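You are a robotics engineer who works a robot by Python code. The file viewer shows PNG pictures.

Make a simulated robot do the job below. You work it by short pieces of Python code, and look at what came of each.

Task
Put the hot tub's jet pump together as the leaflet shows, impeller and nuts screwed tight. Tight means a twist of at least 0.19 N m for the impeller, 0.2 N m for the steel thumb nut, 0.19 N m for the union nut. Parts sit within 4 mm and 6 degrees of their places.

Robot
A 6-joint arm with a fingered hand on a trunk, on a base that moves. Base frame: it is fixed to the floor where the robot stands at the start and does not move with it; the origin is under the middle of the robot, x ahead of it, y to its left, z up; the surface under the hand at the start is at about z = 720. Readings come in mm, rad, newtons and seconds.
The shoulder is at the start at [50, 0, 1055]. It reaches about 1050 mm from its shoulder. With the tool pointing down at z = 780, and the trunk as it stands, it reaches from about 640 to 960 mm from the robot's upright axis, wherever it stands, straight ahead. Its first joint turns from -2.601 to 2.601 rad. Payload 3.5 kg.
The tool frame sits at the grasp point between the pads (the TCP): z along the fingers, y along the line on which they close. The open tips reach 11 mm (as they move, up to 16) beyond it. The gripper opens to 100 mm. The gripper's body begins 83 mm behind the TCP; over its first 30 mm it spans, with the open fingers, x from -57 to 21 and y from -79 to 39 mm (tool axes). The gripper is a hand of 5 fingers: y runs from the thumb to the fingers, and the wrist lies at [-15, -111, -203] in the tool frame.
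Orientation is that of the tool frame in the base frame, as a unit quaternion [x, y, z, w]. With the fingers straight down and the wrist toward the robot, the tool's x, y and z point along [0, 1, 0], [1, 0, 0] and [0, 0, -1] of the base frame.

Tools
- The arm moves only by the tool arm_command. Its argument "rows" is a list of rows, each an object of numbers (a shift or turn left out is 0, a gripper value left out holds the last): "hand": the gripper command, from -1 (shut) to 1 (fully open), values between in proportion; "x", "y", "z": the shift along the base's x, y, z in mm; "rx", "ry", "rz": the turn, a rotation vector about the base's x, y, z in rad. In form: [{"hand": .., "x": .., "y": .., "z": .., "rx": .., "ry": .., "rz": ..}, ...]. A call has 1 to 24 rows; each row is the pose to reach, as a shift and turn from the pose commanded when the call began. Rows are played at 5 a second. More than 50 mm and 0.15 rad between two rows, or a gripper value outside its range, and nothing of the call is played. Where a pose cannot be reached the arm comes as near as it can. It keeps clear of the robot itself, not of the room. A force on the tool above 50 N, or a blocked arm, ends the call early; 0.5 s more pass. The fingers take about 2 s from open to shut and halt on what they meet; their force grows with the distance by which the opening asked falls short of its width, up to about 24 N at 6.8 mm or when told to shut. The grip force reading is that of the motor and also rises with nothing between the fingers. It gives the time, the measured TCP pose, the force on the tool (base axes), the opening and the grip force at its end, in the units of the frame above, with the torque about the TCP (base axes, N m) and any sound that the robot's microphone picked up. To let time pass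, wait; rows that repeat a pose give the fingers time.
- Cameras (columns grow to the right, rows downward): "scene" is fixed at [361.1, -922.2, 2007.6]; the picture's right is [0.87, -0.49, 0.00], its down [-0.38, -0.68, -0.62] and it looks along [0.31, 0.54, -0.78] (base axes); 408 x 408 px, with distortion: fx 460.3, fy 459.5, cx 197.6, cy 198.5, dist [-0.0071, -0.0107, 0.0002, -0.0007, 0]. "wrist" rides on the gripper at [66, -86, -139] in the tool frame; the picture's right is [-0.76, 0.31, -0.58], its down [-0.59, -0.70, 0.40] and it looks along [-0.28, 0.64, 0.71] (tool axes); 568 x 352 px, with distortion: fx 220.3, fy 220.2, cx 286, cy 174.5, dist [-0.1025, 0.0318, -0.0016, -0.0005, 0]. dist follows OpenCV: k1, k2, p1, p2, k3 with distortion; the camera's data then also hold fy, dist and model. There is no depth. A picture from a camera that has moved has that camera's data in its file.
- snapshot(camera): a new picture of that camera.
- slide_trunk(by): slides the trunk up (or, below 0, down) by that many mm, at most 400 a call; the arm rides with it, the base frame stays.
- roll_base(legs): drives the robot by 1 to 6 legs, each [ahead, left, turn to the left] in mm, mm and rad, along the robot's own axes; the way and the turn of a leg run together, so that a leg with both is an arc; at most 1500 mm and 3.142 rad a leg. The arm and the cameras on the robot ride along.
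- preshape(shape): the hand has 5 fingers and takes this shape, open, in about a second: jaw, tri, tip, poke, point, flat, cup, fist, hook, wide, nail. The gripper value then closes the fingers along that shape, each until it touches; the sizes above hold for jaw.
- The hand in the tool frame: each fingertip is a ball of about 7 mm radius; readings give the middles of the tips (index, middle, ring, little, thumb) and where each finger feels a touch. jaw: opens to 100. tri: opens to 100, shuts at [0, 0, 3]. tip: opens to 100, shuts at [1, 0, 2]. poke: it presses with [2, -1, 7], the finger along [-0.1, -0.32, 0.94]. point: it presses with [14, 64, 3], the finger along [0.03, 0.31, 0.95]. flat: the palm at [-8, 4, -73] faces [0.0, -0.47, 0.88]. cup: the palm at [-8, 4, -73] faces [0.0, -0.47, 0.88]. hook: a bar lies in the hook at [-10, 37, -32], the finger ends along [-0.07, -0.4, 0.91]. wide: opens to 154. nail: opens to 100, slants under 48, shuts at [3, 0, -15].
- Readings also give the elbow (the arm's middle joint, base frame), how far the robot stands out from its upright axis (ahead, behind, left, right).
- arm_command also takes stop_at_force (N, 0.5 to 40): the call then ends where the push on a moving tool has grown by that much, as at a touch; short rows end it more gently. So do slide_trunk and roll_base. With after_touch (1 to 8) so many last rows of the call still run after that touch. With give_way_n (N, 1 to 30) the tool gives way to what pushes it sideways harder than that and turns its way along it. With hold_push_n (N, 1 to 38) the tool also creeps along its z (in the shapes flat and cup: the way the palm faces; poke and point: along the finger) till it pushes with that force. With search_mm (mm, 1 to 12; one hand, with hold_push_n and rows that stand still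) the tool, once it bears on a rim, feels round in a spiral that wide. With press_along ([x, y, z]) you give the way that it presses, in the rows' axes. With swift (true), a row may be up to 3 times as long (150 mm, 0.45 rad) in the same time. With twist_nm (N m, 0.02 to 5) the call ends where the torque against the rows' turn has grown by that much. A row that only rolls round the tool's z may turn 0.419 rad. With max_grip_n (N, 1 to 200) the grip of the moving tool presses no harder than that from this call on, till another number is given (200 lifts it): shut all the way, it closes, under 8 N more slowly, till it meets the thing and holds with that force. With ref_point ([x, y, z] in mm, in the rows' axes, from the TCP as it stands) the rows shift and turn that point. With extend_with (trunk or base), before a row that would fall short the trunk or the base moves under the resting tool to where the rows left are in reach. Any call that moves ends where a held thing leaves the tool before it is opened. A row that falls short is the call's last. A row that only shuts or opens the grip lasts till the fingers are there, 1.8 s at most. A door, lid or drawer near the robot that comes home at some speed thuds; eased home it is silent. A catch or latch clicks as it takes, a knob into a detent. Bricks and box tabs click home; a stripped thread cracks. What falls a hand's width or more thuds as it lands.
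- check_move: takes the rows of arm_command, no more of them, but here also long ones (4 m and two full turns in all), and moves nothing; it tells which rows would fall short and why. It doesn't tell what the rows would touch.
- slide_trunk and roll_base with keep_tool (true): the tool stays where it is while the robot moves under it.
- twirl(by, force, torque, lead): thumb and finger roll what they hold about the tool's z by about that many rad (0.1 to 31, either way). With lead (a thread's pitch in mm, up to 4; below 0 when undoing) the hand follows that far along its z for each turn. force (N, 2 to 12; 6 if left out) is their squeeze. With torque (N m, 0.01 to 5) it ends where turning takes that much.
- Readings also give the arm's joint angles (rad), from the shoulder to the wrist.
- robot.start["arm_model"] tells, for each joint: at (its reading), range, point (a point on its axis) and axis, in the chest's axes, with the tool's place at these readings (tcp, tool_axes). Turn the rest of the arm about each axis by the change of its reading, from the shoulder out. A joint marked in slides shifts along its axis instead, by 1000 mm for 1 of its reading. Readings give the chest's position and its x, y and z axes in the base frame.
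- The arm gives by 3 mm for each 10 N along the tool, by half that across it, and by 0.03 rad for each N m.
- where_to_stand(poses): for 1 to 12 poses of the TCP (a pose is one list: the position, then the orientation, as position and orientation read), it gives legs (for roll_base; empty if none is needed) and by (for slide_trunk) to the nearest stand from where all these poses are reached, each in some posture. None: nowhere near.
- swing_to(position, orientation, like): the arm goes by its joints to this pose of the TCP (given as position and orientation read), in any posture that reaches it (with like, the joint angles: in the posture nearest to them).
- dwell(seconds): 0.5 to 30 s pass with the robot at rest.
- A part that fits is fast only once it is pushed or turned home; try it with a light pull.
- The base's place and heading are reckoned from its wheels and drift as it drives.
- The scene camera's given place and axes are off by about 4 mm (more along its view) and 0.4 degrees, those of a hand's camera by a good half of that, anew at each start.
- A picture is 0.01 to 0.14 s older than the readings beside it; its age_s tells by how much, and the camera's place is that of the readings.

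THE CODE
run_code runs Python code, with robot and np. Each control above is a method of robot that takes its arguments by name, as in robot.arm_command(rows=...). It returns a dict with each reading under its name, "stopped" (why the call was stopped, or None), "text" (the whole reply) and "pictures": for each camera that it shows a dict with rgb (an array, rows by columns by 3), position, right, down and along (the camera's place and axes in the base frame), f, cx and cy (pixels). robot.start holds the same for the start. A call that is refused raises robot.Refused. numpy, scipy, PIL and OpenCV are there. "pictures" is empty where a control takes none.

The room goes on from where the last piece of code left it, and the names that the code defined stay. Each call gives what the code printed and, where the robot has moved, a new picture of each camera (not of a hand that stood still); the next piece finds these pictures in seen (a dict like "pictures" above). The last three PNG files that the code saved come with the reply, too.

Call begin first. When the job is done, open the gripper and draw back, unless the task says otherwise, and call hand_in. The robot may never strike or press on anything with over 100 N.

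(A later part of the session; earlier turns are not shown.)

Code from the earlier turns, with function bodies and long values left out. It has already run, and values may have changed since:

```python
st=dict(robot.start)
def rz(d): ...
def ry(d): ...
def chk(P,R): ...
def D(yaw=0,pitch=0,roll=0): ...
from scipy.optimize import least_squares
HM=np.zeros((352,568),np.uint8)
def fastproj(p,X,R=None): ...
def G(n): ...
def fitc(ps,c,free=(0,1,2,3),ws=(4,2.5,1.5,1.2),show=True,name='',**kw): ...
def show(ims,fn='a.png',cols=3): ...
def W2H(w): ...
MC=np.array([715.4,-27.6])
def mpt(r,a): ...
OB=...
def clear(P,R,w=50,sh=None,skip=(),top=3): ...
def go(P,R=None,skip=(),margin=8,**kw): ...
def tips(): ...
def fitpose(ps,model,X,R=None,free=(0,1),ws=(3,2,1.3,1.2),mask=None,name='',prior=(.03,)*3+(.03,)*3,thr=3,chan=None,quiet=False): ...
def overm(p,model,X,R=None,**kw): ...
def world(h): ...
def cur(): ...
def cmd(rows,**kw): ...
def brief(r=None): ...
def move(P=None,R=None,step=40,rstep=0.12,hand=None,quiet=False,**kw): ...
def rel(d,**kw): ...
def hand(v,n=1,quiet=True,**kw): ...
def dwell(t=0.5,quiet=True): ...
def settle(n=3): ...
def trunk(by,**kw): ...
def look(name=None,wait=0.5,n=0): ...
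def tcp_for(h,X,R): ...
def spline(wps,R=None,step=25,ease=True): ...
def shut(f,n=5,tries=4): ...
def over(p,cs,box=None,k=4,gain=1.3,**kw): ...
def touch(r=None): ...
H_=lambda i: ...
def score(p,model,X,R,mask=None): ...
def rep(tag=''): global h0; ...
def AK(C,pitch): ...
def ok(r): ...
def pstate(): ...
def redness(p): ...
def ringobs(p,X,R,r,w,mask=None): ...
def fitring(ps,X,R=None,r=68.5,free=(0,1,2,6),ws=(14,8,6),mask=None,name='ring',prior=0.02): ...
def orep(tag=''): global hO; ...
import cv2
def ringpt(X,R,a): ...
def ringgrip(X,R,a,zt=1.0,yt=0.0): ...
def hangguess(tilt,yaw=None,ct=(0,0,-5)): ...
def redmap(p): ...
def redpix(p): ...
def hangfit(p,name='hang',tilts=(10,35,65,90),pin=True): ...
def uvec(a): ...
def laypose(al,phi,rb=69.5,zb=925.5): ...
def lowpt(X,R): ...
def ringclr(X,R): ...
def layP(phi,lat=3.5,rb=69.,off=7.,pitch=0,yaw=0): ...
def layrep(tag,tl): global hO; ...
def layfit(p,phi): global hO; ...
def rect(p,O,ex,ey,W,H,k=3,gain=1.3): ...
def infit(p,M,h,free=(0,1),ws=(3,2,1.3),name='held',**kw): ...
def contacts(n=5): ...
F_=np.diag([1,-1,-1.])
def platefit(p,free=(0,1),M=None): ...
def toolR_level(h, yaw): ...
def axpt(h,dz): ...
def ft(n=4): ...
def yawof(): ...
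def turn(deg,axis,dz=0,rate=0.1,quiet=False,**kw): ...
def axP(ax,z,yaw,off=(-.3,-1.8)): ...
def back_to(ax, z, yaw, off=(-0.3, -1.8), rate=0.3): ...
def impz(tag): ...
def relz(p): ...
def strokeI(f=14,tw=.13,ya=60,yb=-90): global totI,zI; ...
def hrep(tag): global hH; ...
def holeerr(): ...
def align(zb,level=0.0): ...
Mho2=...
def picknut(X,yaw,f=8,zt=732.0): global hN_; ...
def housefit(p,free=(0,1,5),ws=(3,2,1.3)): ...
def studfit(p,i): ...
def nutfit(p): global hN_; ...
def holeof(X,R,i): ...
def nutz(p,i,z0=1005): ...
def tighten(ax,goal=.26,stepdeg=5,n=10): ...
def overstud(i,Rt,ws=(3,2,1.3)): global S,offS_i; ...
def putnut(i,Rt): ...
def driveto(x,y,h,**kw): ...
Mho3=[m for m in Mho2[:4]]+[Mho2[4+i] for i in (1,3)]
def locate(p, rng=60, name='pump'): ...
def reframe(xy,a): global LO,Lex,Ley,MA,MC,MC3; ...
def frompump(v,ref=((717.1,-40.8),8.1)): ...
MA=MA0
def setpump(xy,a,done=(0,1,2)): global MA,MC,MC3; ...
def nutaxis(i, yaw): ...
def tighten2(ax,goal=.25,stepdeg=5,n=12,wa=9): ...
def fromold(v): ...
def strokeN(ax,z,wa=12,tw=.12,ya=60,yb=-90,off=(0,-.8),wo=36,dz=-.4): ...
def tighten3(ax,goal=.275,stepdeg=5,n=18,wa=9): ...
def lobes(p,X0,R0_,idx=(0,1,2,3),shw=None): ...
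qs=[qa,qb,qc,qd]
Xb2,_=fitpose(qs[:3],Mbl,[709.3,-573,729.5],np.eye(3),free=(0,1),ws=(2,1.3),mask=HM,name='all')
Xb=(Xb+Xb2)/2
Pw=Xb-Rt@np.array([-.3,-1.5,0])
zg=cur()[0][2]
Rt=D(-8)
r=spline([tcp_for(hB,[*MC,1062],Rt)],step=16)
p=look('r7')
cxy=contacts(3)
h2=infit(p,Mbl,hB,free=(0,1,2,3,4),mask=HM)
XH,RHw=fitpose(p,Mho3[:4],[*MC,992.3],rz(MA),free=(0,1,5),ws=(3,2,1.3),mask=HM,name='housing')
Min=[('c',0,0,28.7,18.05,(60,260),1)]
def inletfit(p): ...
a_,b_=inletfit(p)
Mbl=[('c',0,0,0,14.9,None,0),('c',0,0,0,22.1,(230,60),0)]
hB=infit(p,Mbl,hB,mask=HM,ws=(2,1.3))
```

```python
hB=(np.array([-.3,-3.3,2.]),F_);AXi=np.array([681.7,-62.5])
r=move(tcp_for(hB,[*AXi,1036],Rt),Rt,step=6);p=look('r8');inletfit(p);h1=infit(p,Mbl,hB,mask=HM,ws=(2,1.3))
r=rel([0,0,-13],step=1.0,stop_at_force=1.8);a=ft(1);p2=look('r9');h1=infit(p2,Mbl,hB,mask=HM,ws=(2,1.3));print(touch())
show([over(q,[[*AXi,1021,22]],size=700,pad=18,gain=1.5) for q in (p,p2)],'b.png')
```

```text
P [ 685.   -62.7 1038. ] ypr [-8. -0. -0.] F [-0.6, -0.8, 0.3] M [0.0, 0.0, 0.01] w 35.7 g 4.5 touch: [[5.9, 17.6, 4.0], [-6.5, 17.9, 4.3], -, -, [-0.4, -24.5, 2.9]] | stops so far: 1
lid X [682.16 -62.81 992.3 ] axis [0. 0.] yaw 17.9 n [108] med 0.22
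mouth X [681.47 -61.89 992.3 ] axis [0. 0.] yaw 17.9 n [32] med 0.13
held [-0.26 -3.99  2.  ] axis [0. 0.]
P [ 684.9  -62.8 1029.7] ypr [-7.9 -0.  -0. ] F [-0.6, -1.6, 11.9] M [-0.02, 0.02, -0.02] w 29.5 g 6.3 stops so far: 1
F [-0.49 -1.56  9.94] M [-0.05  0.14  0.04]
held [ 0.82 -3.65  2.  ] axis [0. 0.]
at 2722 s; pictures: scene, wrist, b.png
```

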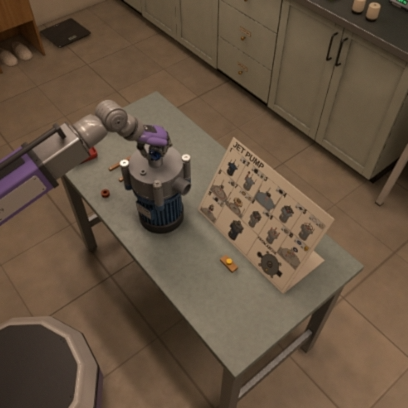

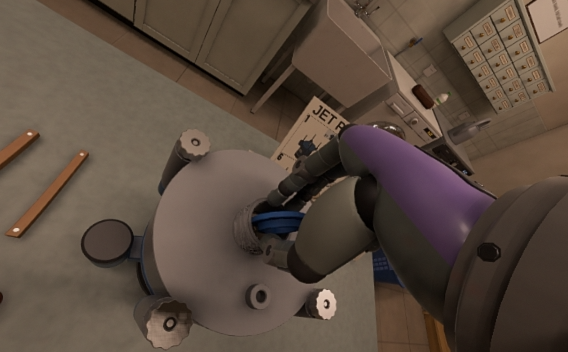

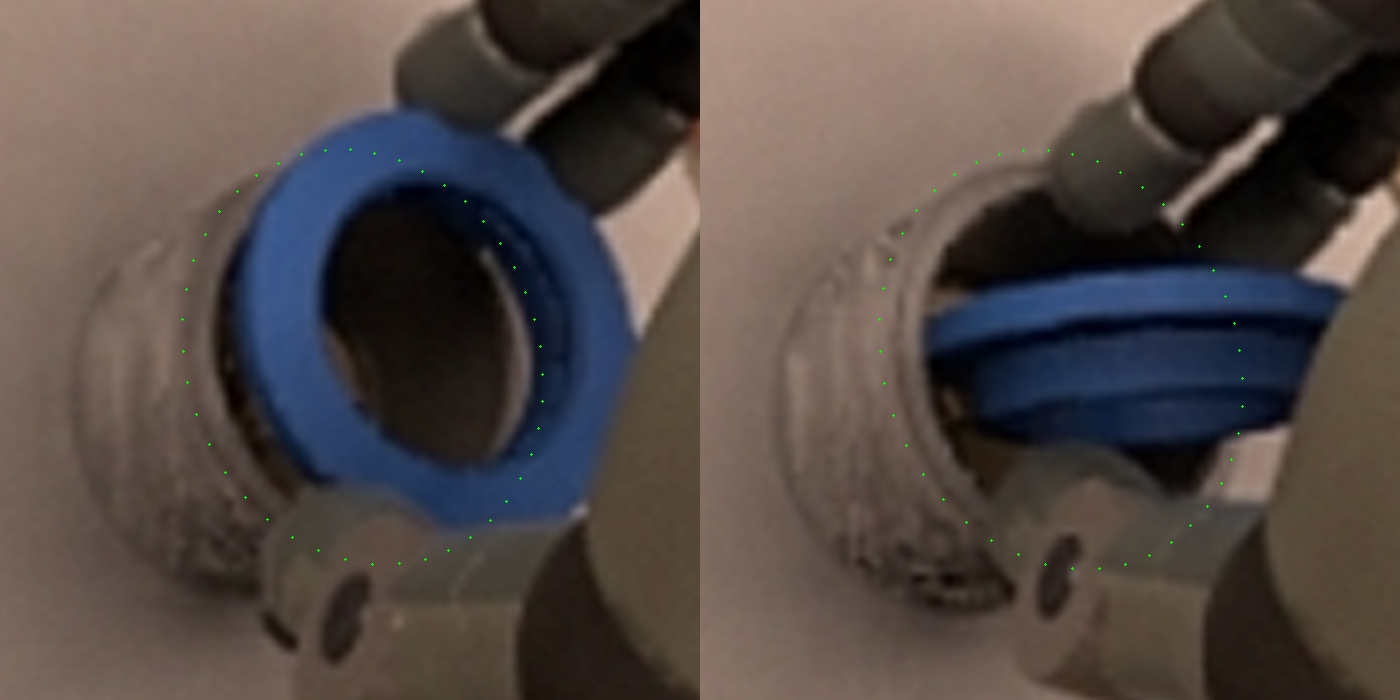

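```python
print(st['text']);print(tips()[[0,1,4]])
r=cmd([{'hand':W2H(34),'z':2},{'z':4},{'z':4}],max_grip_n=200);brief(r)
p=look('r10');print(tips()[[0,1,4]],touch())
show([over(p,[[*AXi,1021,22]],size=900,pad=22,gain=1.7)],'b.png')
```

```text
time: 2721.7
position: [685.3, -65.4, 1028.9]
orientation: [0.753, 0.658, 0.0, 0.002]
ft_force: [-0.4, -1.9, 13.6]
mean force: [0.73, -2.45, 11.56]
moment: [-0.07, -0.1, 0.01]
gripper_width: 26.0
grip_force: 5.7
shape: tri
fingertips: [[9.2, 15.3, 2.7], [-8.8, 16.9, 3.3], [-23.4, -19.9, -56.0], [-32.2, -16.9, -62.6], [-0.8, -23.0, 2.1]]
joint angles: [-0.106, 1.768, 0.0, 0.086, -0.148, -1.136, 0.237]
elbow: [474.4, -72.2, 1211.3]
trunk travel left (down, up): [-617.0, 93.0]
robot x, y, heading: [-33.3, -108.3, -0.02]
stands out: [767.0, 318.0, 312.0, 310.0]
chest position: [-30.8, -109.6, 1121.3]
chest axes: [[0.9998, -0.0202, 0.0001], [0.0202, 0.9998, -0.0005], [0.0, 0.0005, 1.0]]
stops so far: 1
[[ 701.26  -58.21 1026.94]
 [ 700.38  -76.26 1026.36]
 [ 661.95  -62.86 1027.51]]
P [ 684.7  -64.1 1029.7] ypr [-7.9 -0.  -0.1] F [-1.0, 0.8, 4.9] M [0.02, 0.11, -0.05] w 32.0 g 0.1 stops so far: 1
[[ 708.92  -58.02 1025.81]
 [ 706.7   -76.38 1026.13]
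 [ 660.13  -61.18 1027.  ]]
at 2723 s; pictures: scene, wrist, b.png
```

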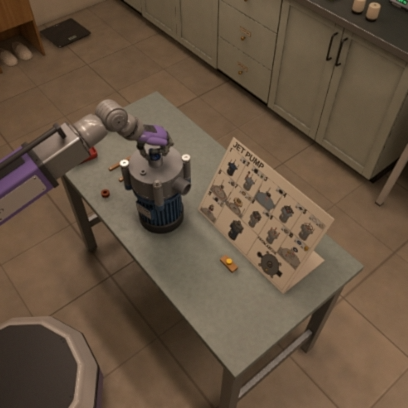

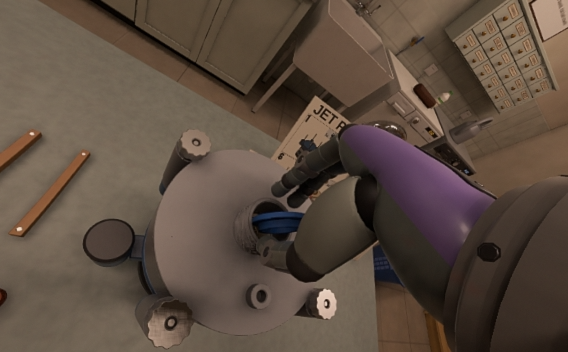

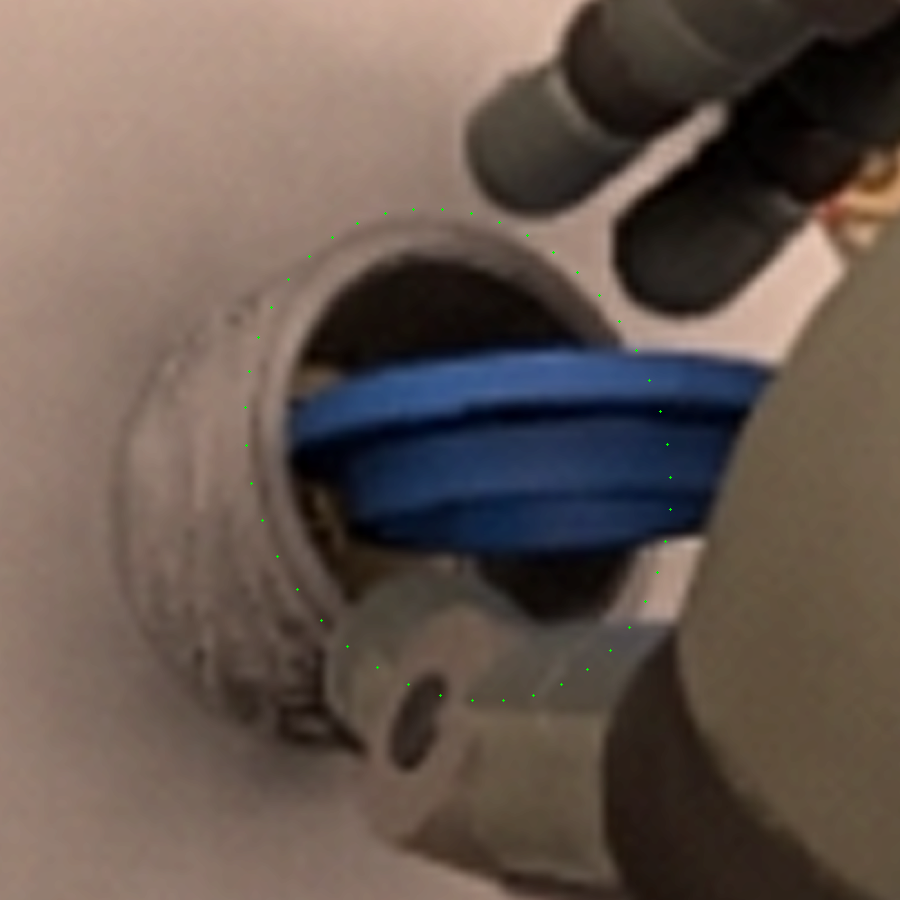

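```python
r=cmd([{'z':2},{'z':5},{'z':8,'hand':W2H(48)},{'z':8},{'z':8}]);brief(r)
r=rel([0,0,35],step=8);pa=look('r11')
go([700,-100,1075],D(-30));pb=look('r12')
go([660,-100,1075],D(20));pc=look('r13')
show([over(q,[[*AXi,1020,22]],size=600,pad=22,gain=1.7) for q in (pa,pb,pc)],'b.png')
```

```text
P [ 684.6  -63.8 1037.7] ypr [-7.8 -0.  -0.1] F [0.4, -0.3, 0.3] M [0.0, 0.03, -0.02] w 48.8 g 0.1 mean force: [-0.03, 0.03, -0.01] | stops so far: 1
P [ 684.6  -63.5 1072.7] ypr [-7.8 -0.  -0.1] F [0.3, 0.7, 1.1] M [0.02, -0.02, -0.02] w 49.0 g 0.0 stops so far: 1
P [ 699.9  -99.7 1074.6] ypr [-30.   -0.    0.1] F [0.2, 0.1, 0.6] M [0.0, 0.03, -0.02] w 49.0 g 0.0 stops so far: 1
P [ 660.2 -100.  1075.4] ypr [20.  -0.  -0.1] F [-0.6, -0.2, -0.4] M [-0.03, -0.01, 0.0] w 49.0 g 0.2 stops so far: 1
at 2731 s; pictures: scene, wrist, b.png
```

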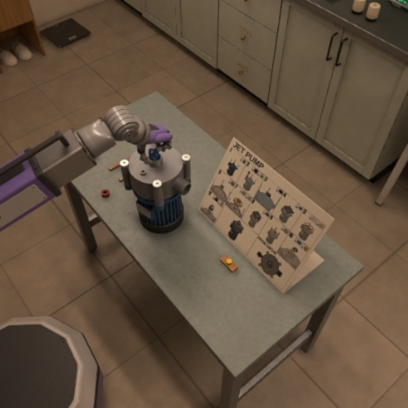

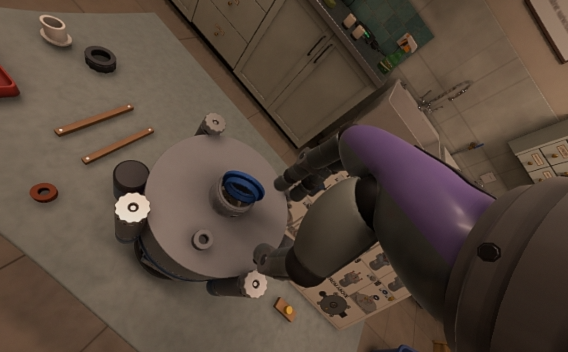

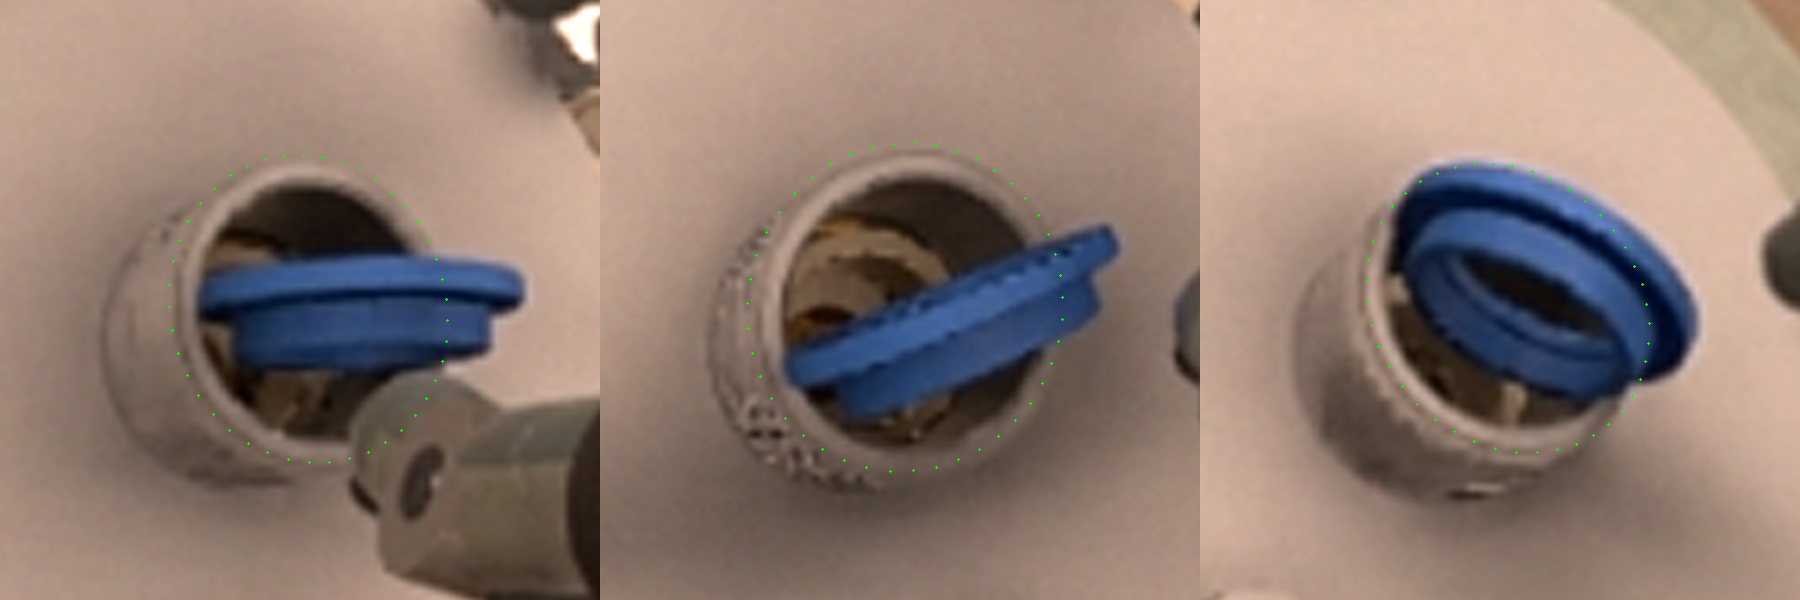

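```python
ps=[pa,pb,pc]
def bluemask(p):
    a=p['rgb'].astype(float);return cv2.GaussianBlur((a[...,2]-a[...,0])/(a.sum(2)/3+15),(0,0),.5)
def ringpts(rf,tf,rs,h):
    th=np.linspace(0,2*np.pi,90,endpoint=False);c=lambda r,z:np.c_[r*np.cos(th),r*np.sin(th),0*th+z]
    return np.vstack([c(rf,0),c(rf,-tf)]),np.vstack([c(rs,-tf),c(rs,-h)])
edg=[]
for q in ps:
    m=(bluemask(q)>0.1).astype(np.uint8);c0=fastproj(q,np.array([*AXi,1032.])).astype(int);mm=np.zeros_like(m);mm[c0[1]-45:c0[1]+45,c0[0]-45:c0[0]+45]=1
    big=cv2.resize(bluemask(q)*mm,None,fx=6,fy=6,interpolation=cv2.INTER_CUBIC);cs,_=cv2.findContours((big>0.15).astype(np.uint8),cv2.RETR_EXTERNAL,cv2.CHAIN_APPROX_NONE)
    edg.append((max(cs,key=len)[::6,0]+.5)/6-.5)
def bpose(x): return x[:3],rz(x[3])@ry(x[4])
def fb(x):
    X,R=bpose(x);res=[]
    for q,E in zip(ps,edg):
        hs=[cv2.convexHull(fastproj(q,X+Y@R.T).astype(np.float32)) for Y in ringpts(*x[5:9])]
        res+=[max(cv2.pointPolygonTest(h,(float(e[0]),float(e[1])),True) for h in hs) for e in E]
    return np.r_[res,(x[5:9]-[21.8,4,17,10])*.2]
s_=least_squares(fb,[684,-60,1032,25,90,21.8,4,17,10],loss='cauchy',f_scale=.5,diff_step=None,x_scale=1,jac=lambda x:np.array([(fb(x+.05*e)-fb(x-.05*e))/.1 for e in np.eye(9)]).T)
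print(s_.x.round(2),np.median(np.abs(s_.fun)));Xb,Rb=bpose(s_.x);rf,tf,rs,hb=s_.x[5:9]
Mb3=[('c',0,0,0,rf,None,0),('c',0,0,-tf,rf,None,0),('c',0,0,-hb,rs,None,0)]
show([overm(q,Mb3,Xb,Rb,size=600,pad=12,gain=1.7) for q in ps],'b.png')
cm=fitc(ps,[*AXi,1020,18.05],ws=(2,1.3),pol=1,name='mouth');Xl,_=fitpose(ps,Mho3[:1],[*MC,992.3],rz(MA),free=(0,1,2),ws=(3,2,1.3),mask=HM,name='lid')
```

```text
[ 681.3   -62.09 1033.95   21.27   86.48   20.95    4.21   16.61   10.05] 0.35372521738661017
mouth [ 680.47  -62.62 1020.91   18.21] n [56, 75, 42] med 0.2
lid X [681.25 -63.22 992.28] axis [0. 0.] yaw 17.9 n [131, 122, 117] med 0.37
at 2731 s; pictures: b.png
```

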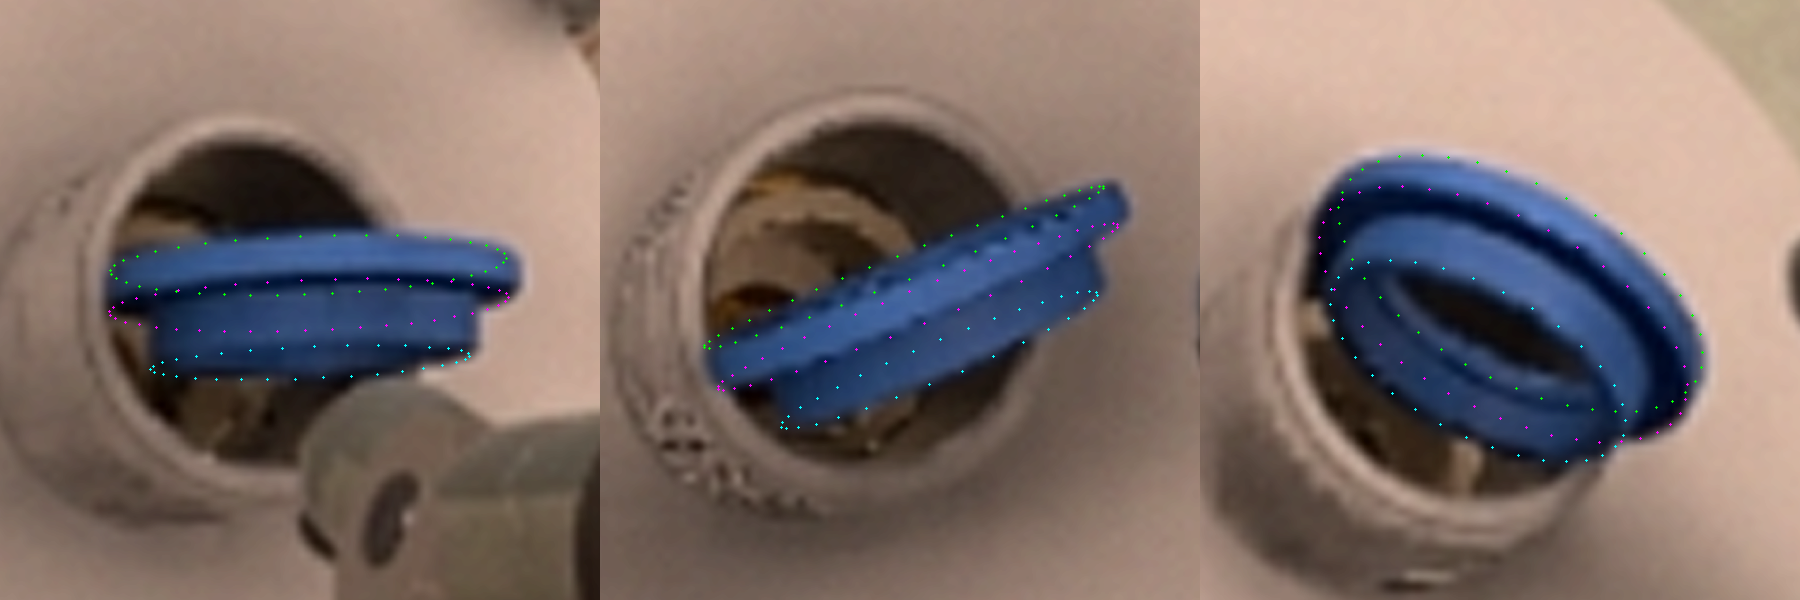

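```python
n_=Rb[:,2];up=-Rb[:,0];Cg=Xb-4.5*n_+13.5*up;print(Cg,up)
Rt=D(21.3);Pg=Cg+[0,0,3.5];print(clear(Pg,Rt,26))
hand(W2H(27),3);go(Pg+[0,0,28],Rt);r=move(Pg,Rt,step=4,stop_at_force=2)
p=look('r14')
r=hand(W2H(18),2);r=shut(5);print(np.array(st['fingertips'])[[0,1,4]])
r=rel([0,0,18],step=2,stop_at_force=3);p2=look('r15');print(touch())
show([over(q,[[*AXi,1020,22]],size=700,pad=35,gain=1.7) for q in (p,p2)],'b.png')
```

```text
[ 676.34  -64.02 1047.15] [-0.06 -0.02  1.  ]
([(32, 'shaft', 'hand'), (61, 'motor', 'hand'), (73, 'stud0', 'hand')], 'L', 575, 'wr', 69)
P [ 676.7  -61.3 1078.3] ypr [21.3  0.   0.1] F [0.3, -0.3, 0.4] M [-0.01, 0.02, 0.03] w 26.6 g 0.0 stops so far: 1
P [ 676.3  -65.2 1050.6] ypr [21.3 -0.   0. ] F [0.4, 0.8, 0.2] M [0.01, -0.03, -0.02] w 26.6 g 0.0 stops so far: 1
P [ 676.1  -66.  1050.6] ypr [21.2 -0.   0.1] F [-0.1, -0.9, 0.0] M [0.04, -0.01, -0.04] w 6.0 g 4.8 mean force: [-0.07, -0.23, 0.39] | touch: [[8.0, 4.8, 4.6], [-8.4, 3.3, 6.9], -, -, [1.0, -5.4, 5.3]] | stops so far: 1
[[ 8.3  8.1  3. ]
 [-7.6  8.8  2.5]
 [-0.5 -9.1  2. ]]
P [ 676.   -66.4 1068.4] ypr [21.2 -0.   0.1] F [-0.1, 0.3, -0.4] M [-0.02, 0.0, -0.01] w 6.0 g 5.4 touch: [[9.4, 3.2, 5.2], [-8.7, 2.4, 5.2], -, -, [1.5, -4.4, 3.9]] | stops so far: 1
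[[8.7, 3.0, 5.1], [-8.4, 2.8, 6.5], -, -, [1.3, -5.3, 4.2]]
at 2741 s; pictures: scene, wrist, b.png
```

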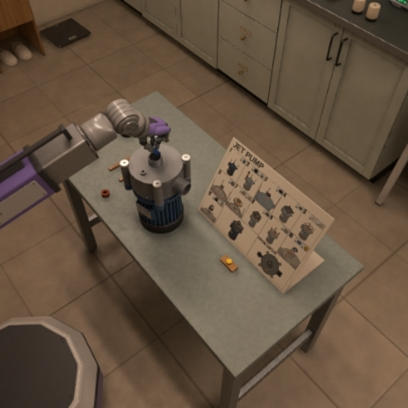

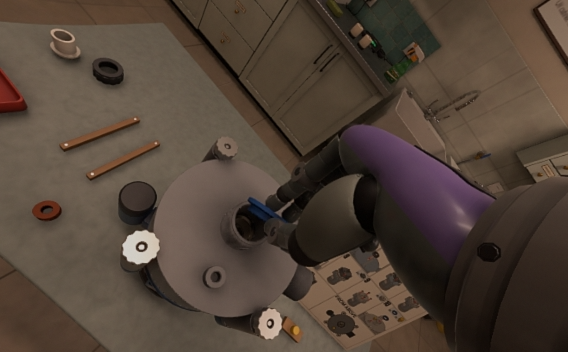

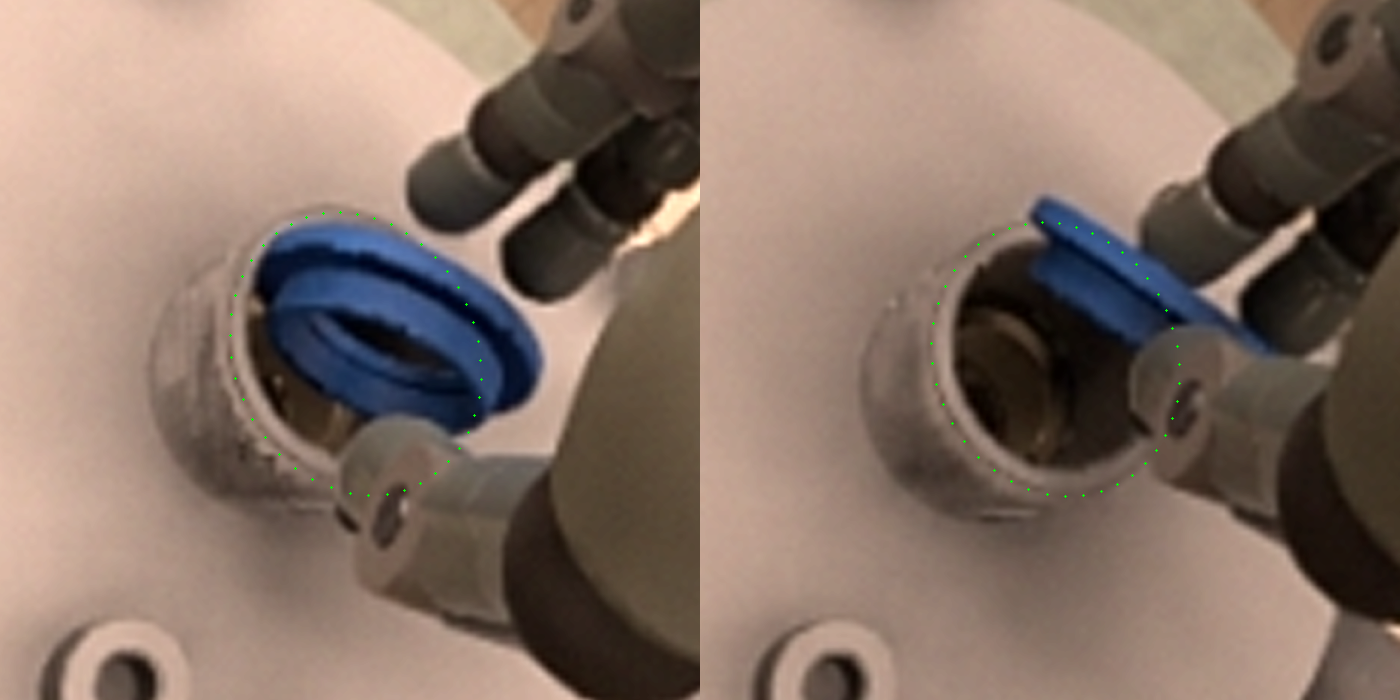

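```python
import inspect
print(cur())
```

```text
(array([ 675.94,  -66.7 , 1068.27]), array([[-0.36,  0.93,  0.  ],
       [ 0.93,  0.36,  0.  ],
       [ 0.  ,  0.  , -1.  ]]))
at 2741 s; pictures: none, as the robot has not moved
```

```python
print(OB)
r=rel([0,0,25],step=8)
p=look('bl_e1');print(touch());print(tips())
show([cv2.resize(p['rgb'],None,fx=2,fy=2,interpolation=cv2.INTER_CUBIC)])
```

```text
{'motor': (np.float64(680.2804273198745), np.float64(-63.20830940553932), 720, 993, 84), 'shaft': (np.float64(680.2804273198745), np.float64(-63.20830940553932), 900, 1022, 22), 'cup': (np.float64(645.7028078173962), np.float64(43.84606103089748), 800, 884, 24), 'tail': (np.float64(727.5763679825671), np.float64(448.35777341044906), 720, 753, 23), 'tray': (np.float64(566.600615368556), np.float64(386.48583251352346), 720, 745, 85), 'stud0': (np.float64(722.7827671647615), np.float64(19.848545264678783), 890, 1007, 14), 'lug0': (np.float64(722.7827671647615), np.float64(19.848545264678783), 890, 993, 13), 'stud1': (np.float64(597.2235726496565), np.float64(-20.70596956065232), 890, 1007, 14), 'lug1': (np.float64(597.2235726496565), np.float64(-20.70596956065232), 890, 993, 13), 'stud2': (np.float64(637.7780874749875), np.float64(-146.2651640757574), 890, 1007, 14), 'lug2': (np.float64(637.7780874749875), np.float64(-146.2651640757574), 890, 993, 13), 'stud3': (np.float64(763.3372819900926), np.float64(-105.71064925042633), 890, 1007, 14), 'lug3': (np.float64(763.3372819900926), np.float64(-105.71064925042633), 890, 993, 13), 'union': (np.float64(777.5207302315704), np.float64(369.57680693033825), 720, 745, 30), 'outlet': (np.float64(711.0160890998553), np.float64(-158.36774979348314), 935, 985, 24), 'gusset': (np.float64(936.6555304226462), np.float64(-164.59706492052862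), 720, 790, 30)}
P [ 676.1  -66.8 1093.2] ypr [21.2 -0.1  0.1] F [0.4, 0.4, 0.2] M [0.02, -0.01, 0.01] w 3.3 g 5.0 touch: [[9.4, 2.5, 5.4], [-8.6, 3.2, 6.1], -, -, [1.7, -4.8, 4.4]] | stops so far: 1
[[9.1, 3.1, 4.8], [-9.0, 2.3, 6.6], -, -, [0.4, -5.2, 3.7]]
[[ 679.96  -55.7  1091.67]
 [ 686.95  -71.76 1089.45]
 [ 666.64  -94.19 1146.21]
 [ 672.05 -102.61 1153.61]
 [ 666.51  -71.33 1090.74]]
at 2742 s; pictures: scene, wrist, a.png
```

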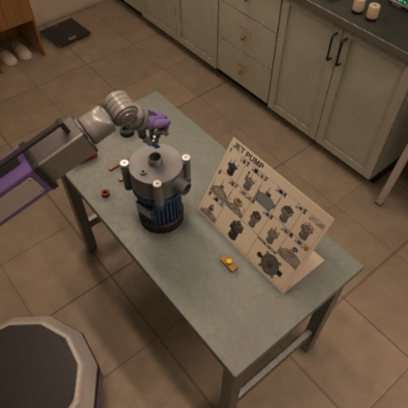

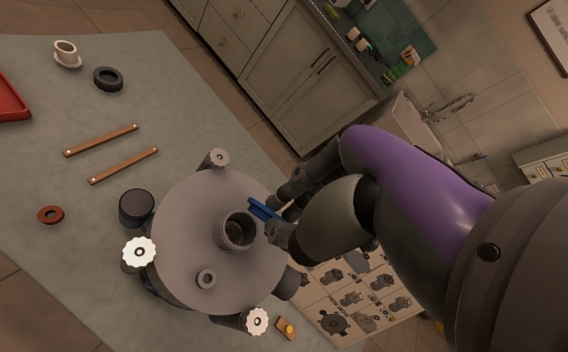

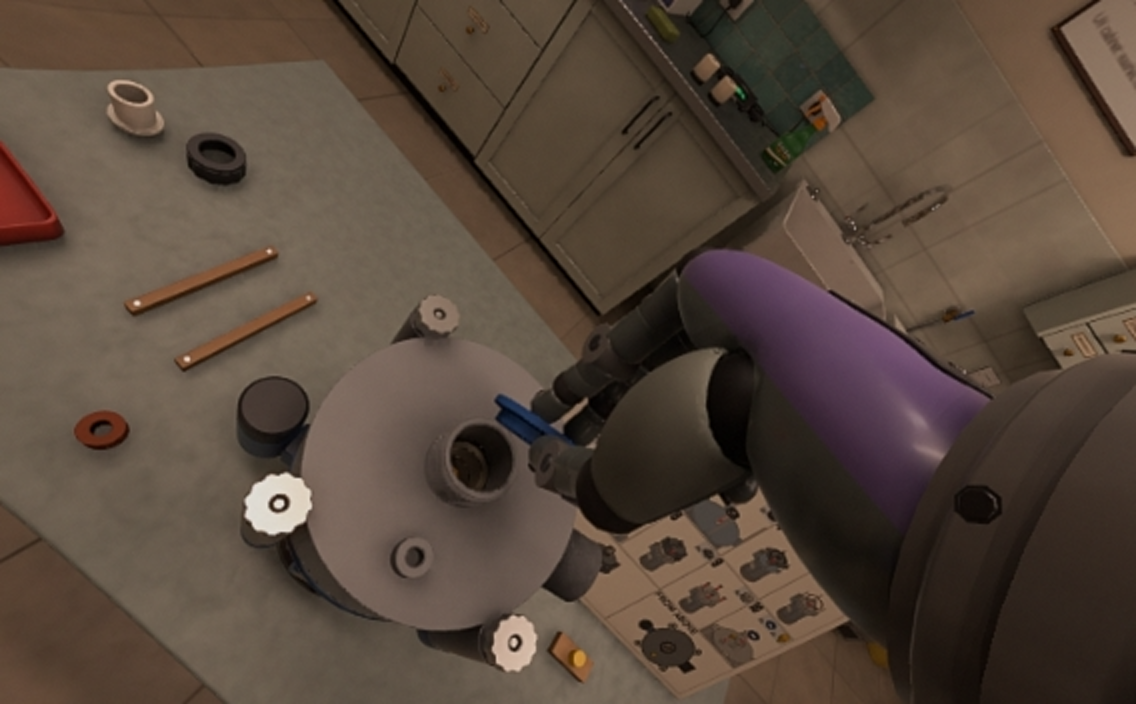

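```python
def crop(p,box,k=6,gain=1.6):
    x0,y0,x1,y1=box
    return np.clip(cv2.resize(p['rgb'][y0:y1,x0:x1],None,fx=k,fy=k,interpolation=cv2.INTER_CUBIC)*gain,0,255).astype(np.uint8)
s=robot.snapshot(camera='scene')['pictures']['scene']
show([crop(p,(230,170,320,260),7),crop(s,(125,110,185,170),10)],cols=2)
print(Mbl)
print(st['text'])
```

```text
[('c', 0, 0, 0, 14.9, None, 0), ('c', 0, 0, 0, 22.1, (230, 60), 0)]
time: 2742.4
position: [676.7, -67.2, 1092.3]
orientation: [0.565, 0.825, 0.001, 0.0]
ft_force: [0.9, -0.2, -0.5]
mean force: [-0.01, -0.14, -0.29]
moment: [0.01, 0.0, -0.03]
gripper_width: 3.3
grip_force: 5.1
shape: tri
fingertips: [[9.0, 7.6, 1.4], [-8.5, 8.3, 3.6], [-22.0, -18.7, -53.2], [-31.8, -16.7, -60.6], [-0.7, -10.6, 2.3]]
touch: [[9.1, 3.1, 4.8], [-9.0, 2.3, 6.6], -, -, [0.4, -5.2, 3.7]]
joint angles: [-0.002, 1.874, 0.0, 0.105, 0.243, -1.272, -0.387]
elbow: [485.0, -120.8, 1267.6]
trunk travel left (down, up): [-617.0, 93.0]
robot x, y, heading: [-33.3, -108.3, -0.02]
stands out: [755.0, 318.0, 312.0, 310.0]
chest position: [-29.8, -109.8, 1121.1]
chest axes: [[0.9998, -0.0202, -0.0008], [0.0202, 0.9998, -0.0007], [0.0008, 0.0007, 1.0]]
stops so far: 1
at 2742 s; pictures: a.png
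```

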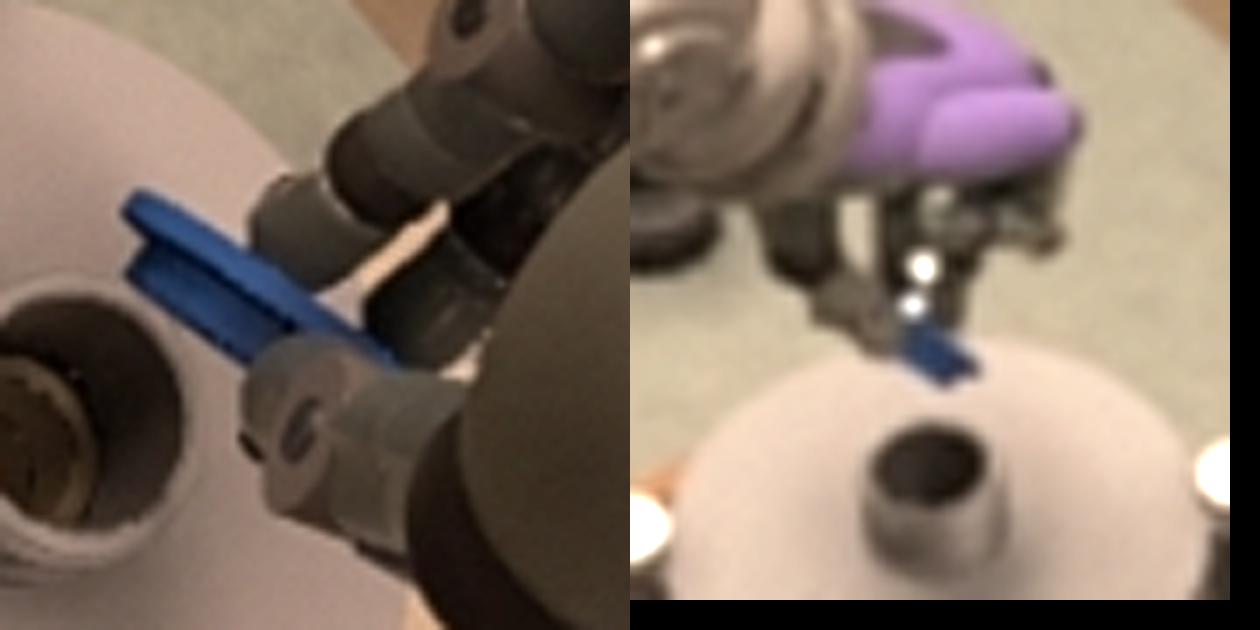

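```python
Rl=D(MA,-22)
c0=np.array([*mpt(52,90),992.3]);u=np.array([*uvec(MA)[:2],0])
Pl=c0-7*u+[0,0,32]
print(Pl,chk(Pl+[0,0,12],Rl)['text'][:200],clear(Pl,Rl,30,skip=('motor',)))
r=move(Pl+[0,0,45],Rl,step=8,rstep=.04);print(touch())
r=move(Pl+[0,0,14],Rl,step=8);print(touch())
p=look('bl_e2')
show([over(p,[(*MC,992.3,83),(*c0,21.5)],box=(170,120,370,320),k=5)])
```

```text
[ 657.64  -15.88 1024.3 ] would fall short: row 4 (row 4: joint 3 at its end (1 is at the shoulder); short by 5.0 mm and 0.035 rad; the last pose is in reach with the trunk moved by -50.0 mm; with extend_with the robot looks f ([(15, 'stud1', 'hand'), (23, 'shaft', 'hand'), (27, 'lug1', 'hand')], 'L', 476, 'wr', 40)
P [ 657.9  -15.7 1069.4] ypr [ 17.9 -21.9   0. ] F [0.8, 0.2, 0.2] M [0.0, -0.01, 0.0] w 3.5 g 5.4 touch: [[8.8, 2.0, 5.4], [-9.7, 3.0, 6.4], -, -, [0.7, -5.3, 4.5]] | stops so far: 1
[[8.8, 2.0, 5.4], [-9.7, 3.0, 6.4], -, -, [0.7, -5.3, 4.5]]
P [ 658.6  -15.4 1069.6] ypr [ 18.  -21.7   0.2] F [-0.8, -0.3, -0.2] M [0.02, -0.04, 0.02] w 3.5 g 4.5 touch: [[9.3, 1.5, 5.3], [-9.0, 3.0, 5.7], -, -, [0.9, -4.9, 4.1]] | out of reach, approached as far as the arm can: row 1 (row 1: joint 3 at its end (1 is at the shoulder); short by 8.0 mm and 0.0 rad) | stops so far: 1
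[[9.3, 1.5, 5.3], [-9.0, 3.0, 5.7], -, -, [0.9, -4.9, 4.1]]
at 2746 s; pictures: scene, wrist, a.png
```

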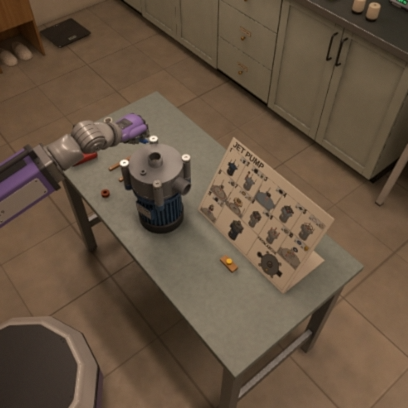

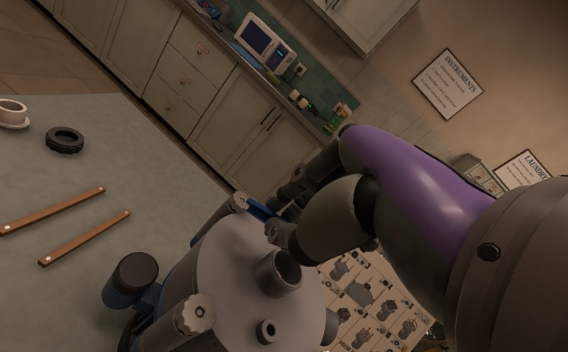

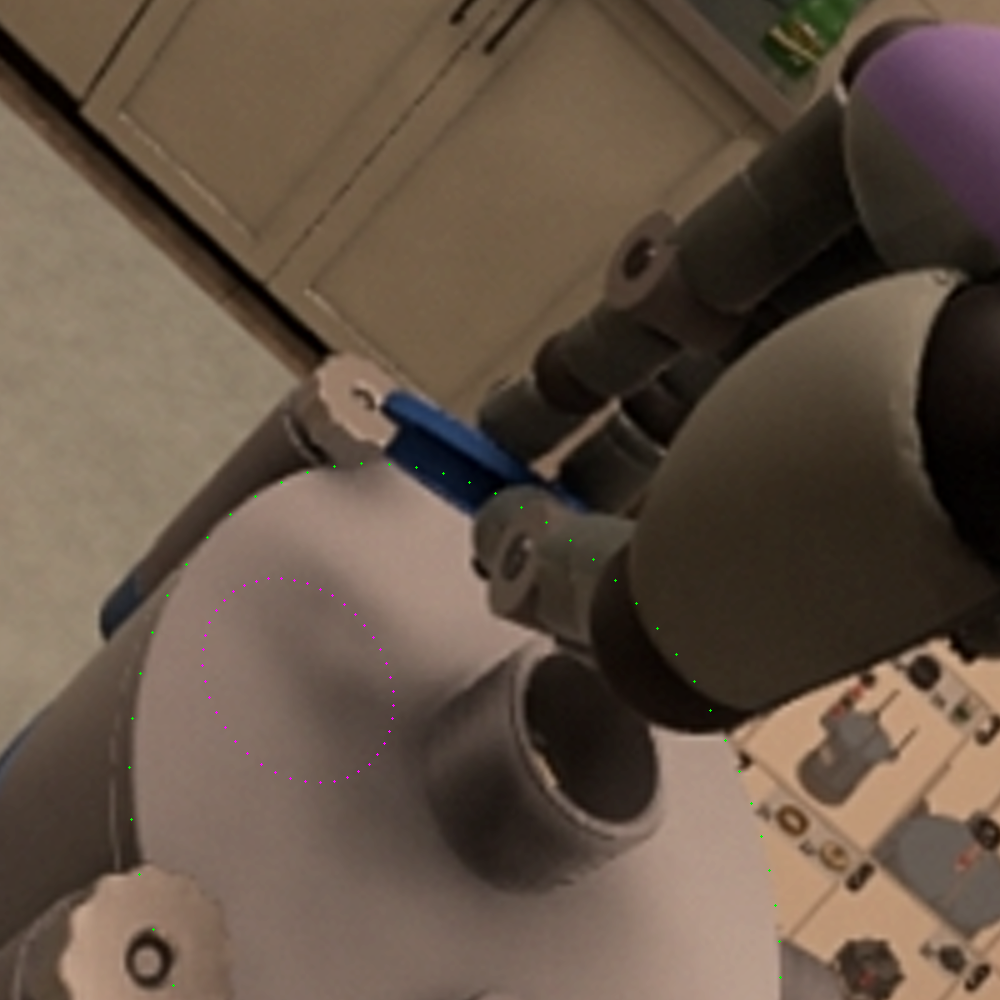

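```python
rel([0,0,15],step=8)
trunk(-45)
print(cur()[0],touch())
print(chk(Pl,Rl)['text'][:300])
p=look('bl_e3')
show([over(p,[(*MC,992.3,83),(*c0,21.5)],box=(170,120,370,320),k=5)])
```

```text
P [ 659.   -15.2 1084.4] ypr [ 18.  -21.6   0.2] F [-0.5, 0.2, 0.1] M [-0.01, -0.01, -0.05] w 3.5 g 5.3 touch: [[8.9, 2.0, 5.3], [-8.5, 3.1, 6.3], -, -, [1.1, -5.2, 4.2]] | stops so far: 1
P [ 657.9  -15.6 1039.2] ypr [ 18.2 -21.5   0.2] F [0.0, -0.5, -0.5] M [-0.01, 0.03, -0.02] w 3.5 g 5.2 touch: [[9.3, 2.4, 4.9], [-9.2, 2.7, 6.0], -, -, [1.1, -4.8, 3.9]] | stops so far: 1
chest [-31.3, -109.7, 1077.5]
[ 657.91  -15.6  1039.21] [[9.3, 2.4, 4.9], [-9.2, 2.7, 6.0], -, -, [1.1, -4.8, 3.9]]
every row is in reach
fingertips at the last pose, as now bent (base frame): [[663.0, -6.0, 1025.0], [669.0, -21.0, 1024.0], [629.0, -49.0, 1066.0], [631.0, -58.0, 1074.0], [650.0, -18.0, 1018.0]]
at 2748 s; pictures: scene, wrist, a.png
```

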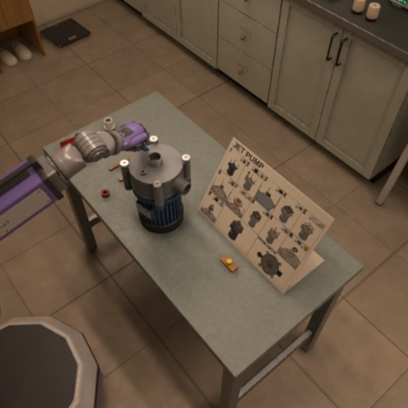

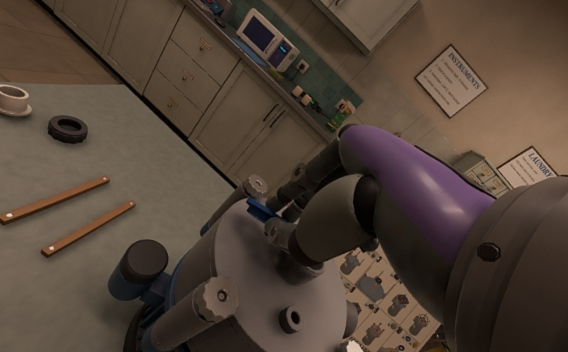

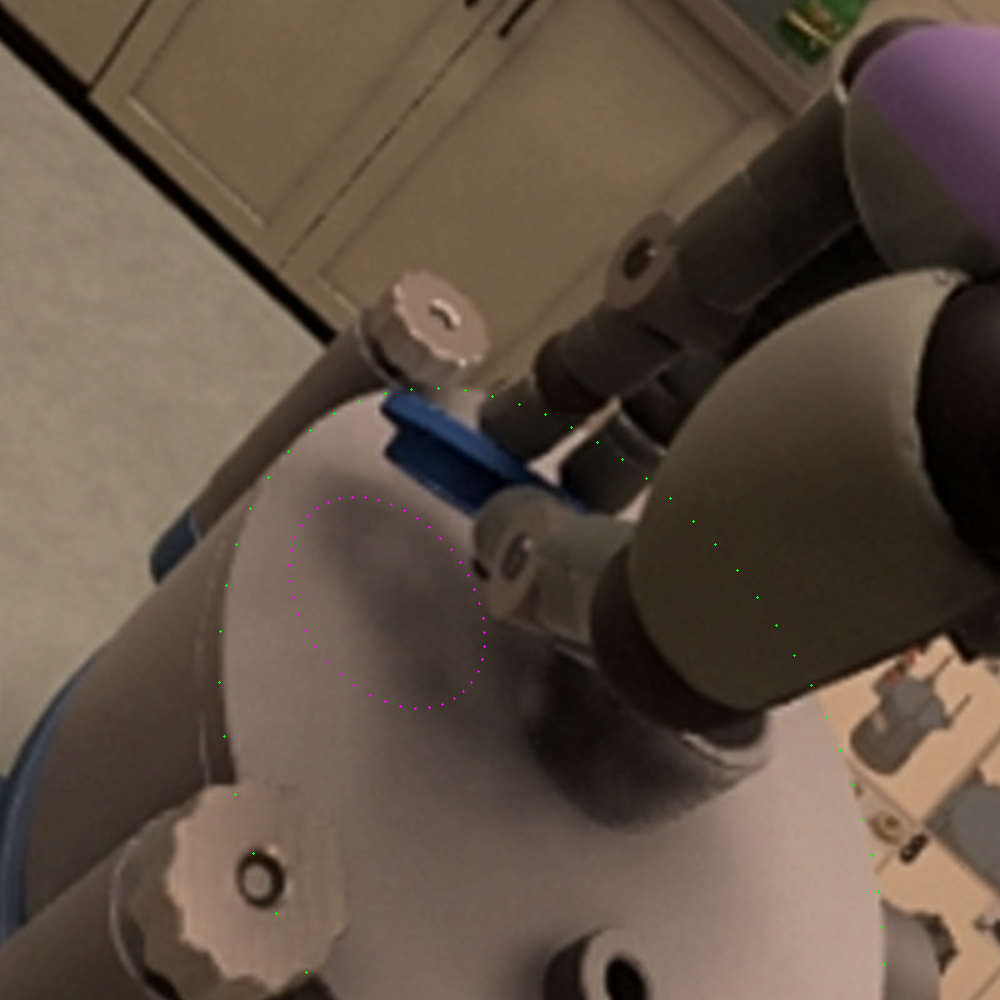

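```python
ims=[]
for z in (1028,1024,1021):
    P=cur()[0].copy();P[2]=z
    r=move(P,step=2,stop_at_force=2.5)
    p=look(f'bl_e{z}');ims.append(over(p,[(*c0,21.5)],box=(225,175,325,275),k=5))
    if r['stopped']: break
show(ims)
```

```text
P [ 657.9  -15.6 1027.9] ypr [ 18.2 -21.5   0.2] F [0.4, -1.2, -0.4] M [0.02, -0.03, 0.03] w 3.5 g 4.9 touch: [[9.1, 1.9, 3.8], [-9.5, 3.7, 5.9], -, -, [0.2, -5.3, 4.6]] | stops so far: 1
P [ 658.1  -15.7 1024.2] ypr [ 18.2 -21.5   0.2] F [-1.4, -0.1, 1.8] M [0.0, -0.04, 0.02] w 2.9 g 4.9 touch: [[8.5, 1.6, 4.3], [-8.5, 3.2, 5.3], -, -, [0.7, -3.8, 1.3]] | stops so far: 1
P [ 658.1  -15.7 1025.9] ypr [ 18.2 -21.5   0.2] F [-1.5, -1.3, 3.3] M [0.01, -0.02, 0.02] w 2.1 g 4.8 touch: [[9.0, 2.9, 3.5], [-9.5, 1.9, 4.9], -, -, [-0.3, -4.6, 1.2]] | stops so far: 1 | stopped in row 2: force
at 2753 s; pictures: scene, wrist, a.png
```

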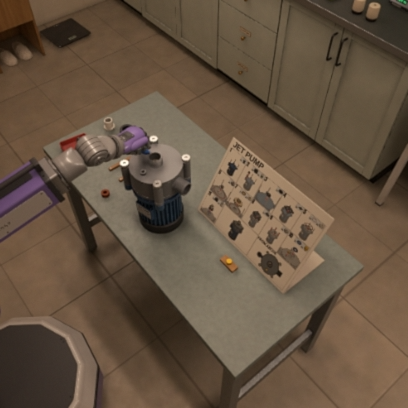

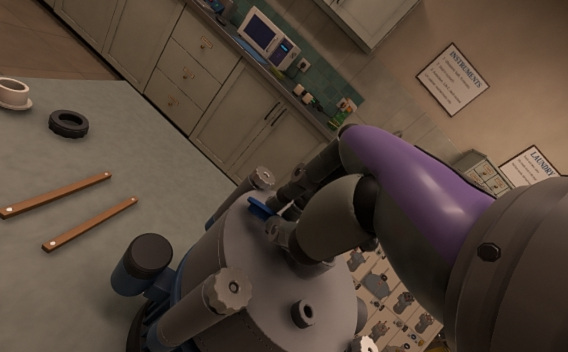

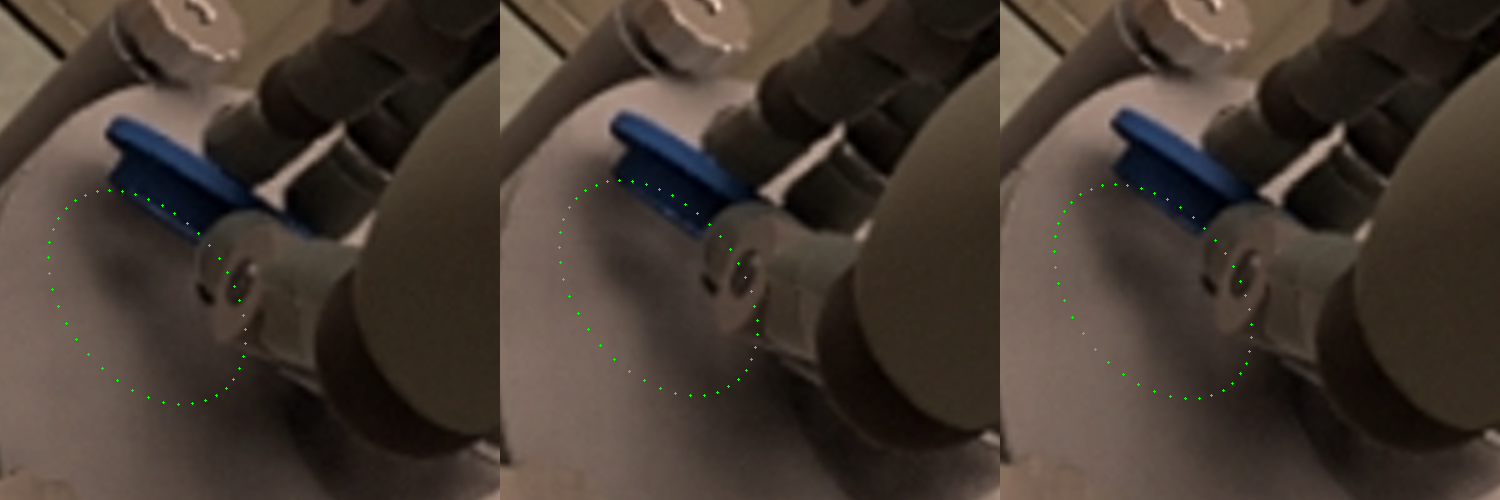

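```python
ims=[]
rel([0,0,.7])
for w in (12,22,34,48):
    r=hand(W2H(w),3,quiet=False)
    p=look(f'bl_o{w}');ims.append(over(p,[(*c0,21.5)],box=(215,175,315,275),k=4))
show(ims,cols=4)
```

```text
P [ 658.   -15.6 1026.1] ypr [ 18.2 -21.5   0.2] F [-0.7, 0.8, 1.3] M [0.02, -0.02, -0.03] w 2.1 g 4.6 touch: [[9.3, 3.4, 5.1], [-8.7, 1.9, 4.8], -, -, [0.3, -4.0, 0.5]] | stops so far: 1
P [ 658.   -15.4 1025.6] ypr [ 18.2 -21.5   0.2] F [-1.2, -0.7, 1.3] M [0.0, -0.04, 0.01] w 13.5 g 0.0 mean force: [-0.47, -0.22, 0.63] | stops so far: 1
P [ 658.   -15.4 1025.6] ypr [ 18.2 -21.5   0.2] F [-1.0, -0.2, 0.0] M [-0.04, 0.03, -0.02] w 19.9 g 0.0 mean force: [-0.02, 0.0, 0.04] | stops so far: 1
P [ 658.   -15.4 1025.6] ypr [ 18.2 -21.5   0.2] F [0.2, -0.3, 0.5] M [0.0, 0.01, -0.01] w 35.1 g 0.0 mean force: [-0.15, 0.1, -0.05] | stops so far: 1
P [ 658.   -15.4 1025.6] ypr [ 18.2 -21.5   0.2] F [-0.3, -0.3, 0.0] M [-0.02, -0.02, 0.01] w 47.8 g 0.0 mean force: [0.1, 0.0, 0.11] | stops so far: 1
at 2761 s; pictures: scene, wrist, a.png
```

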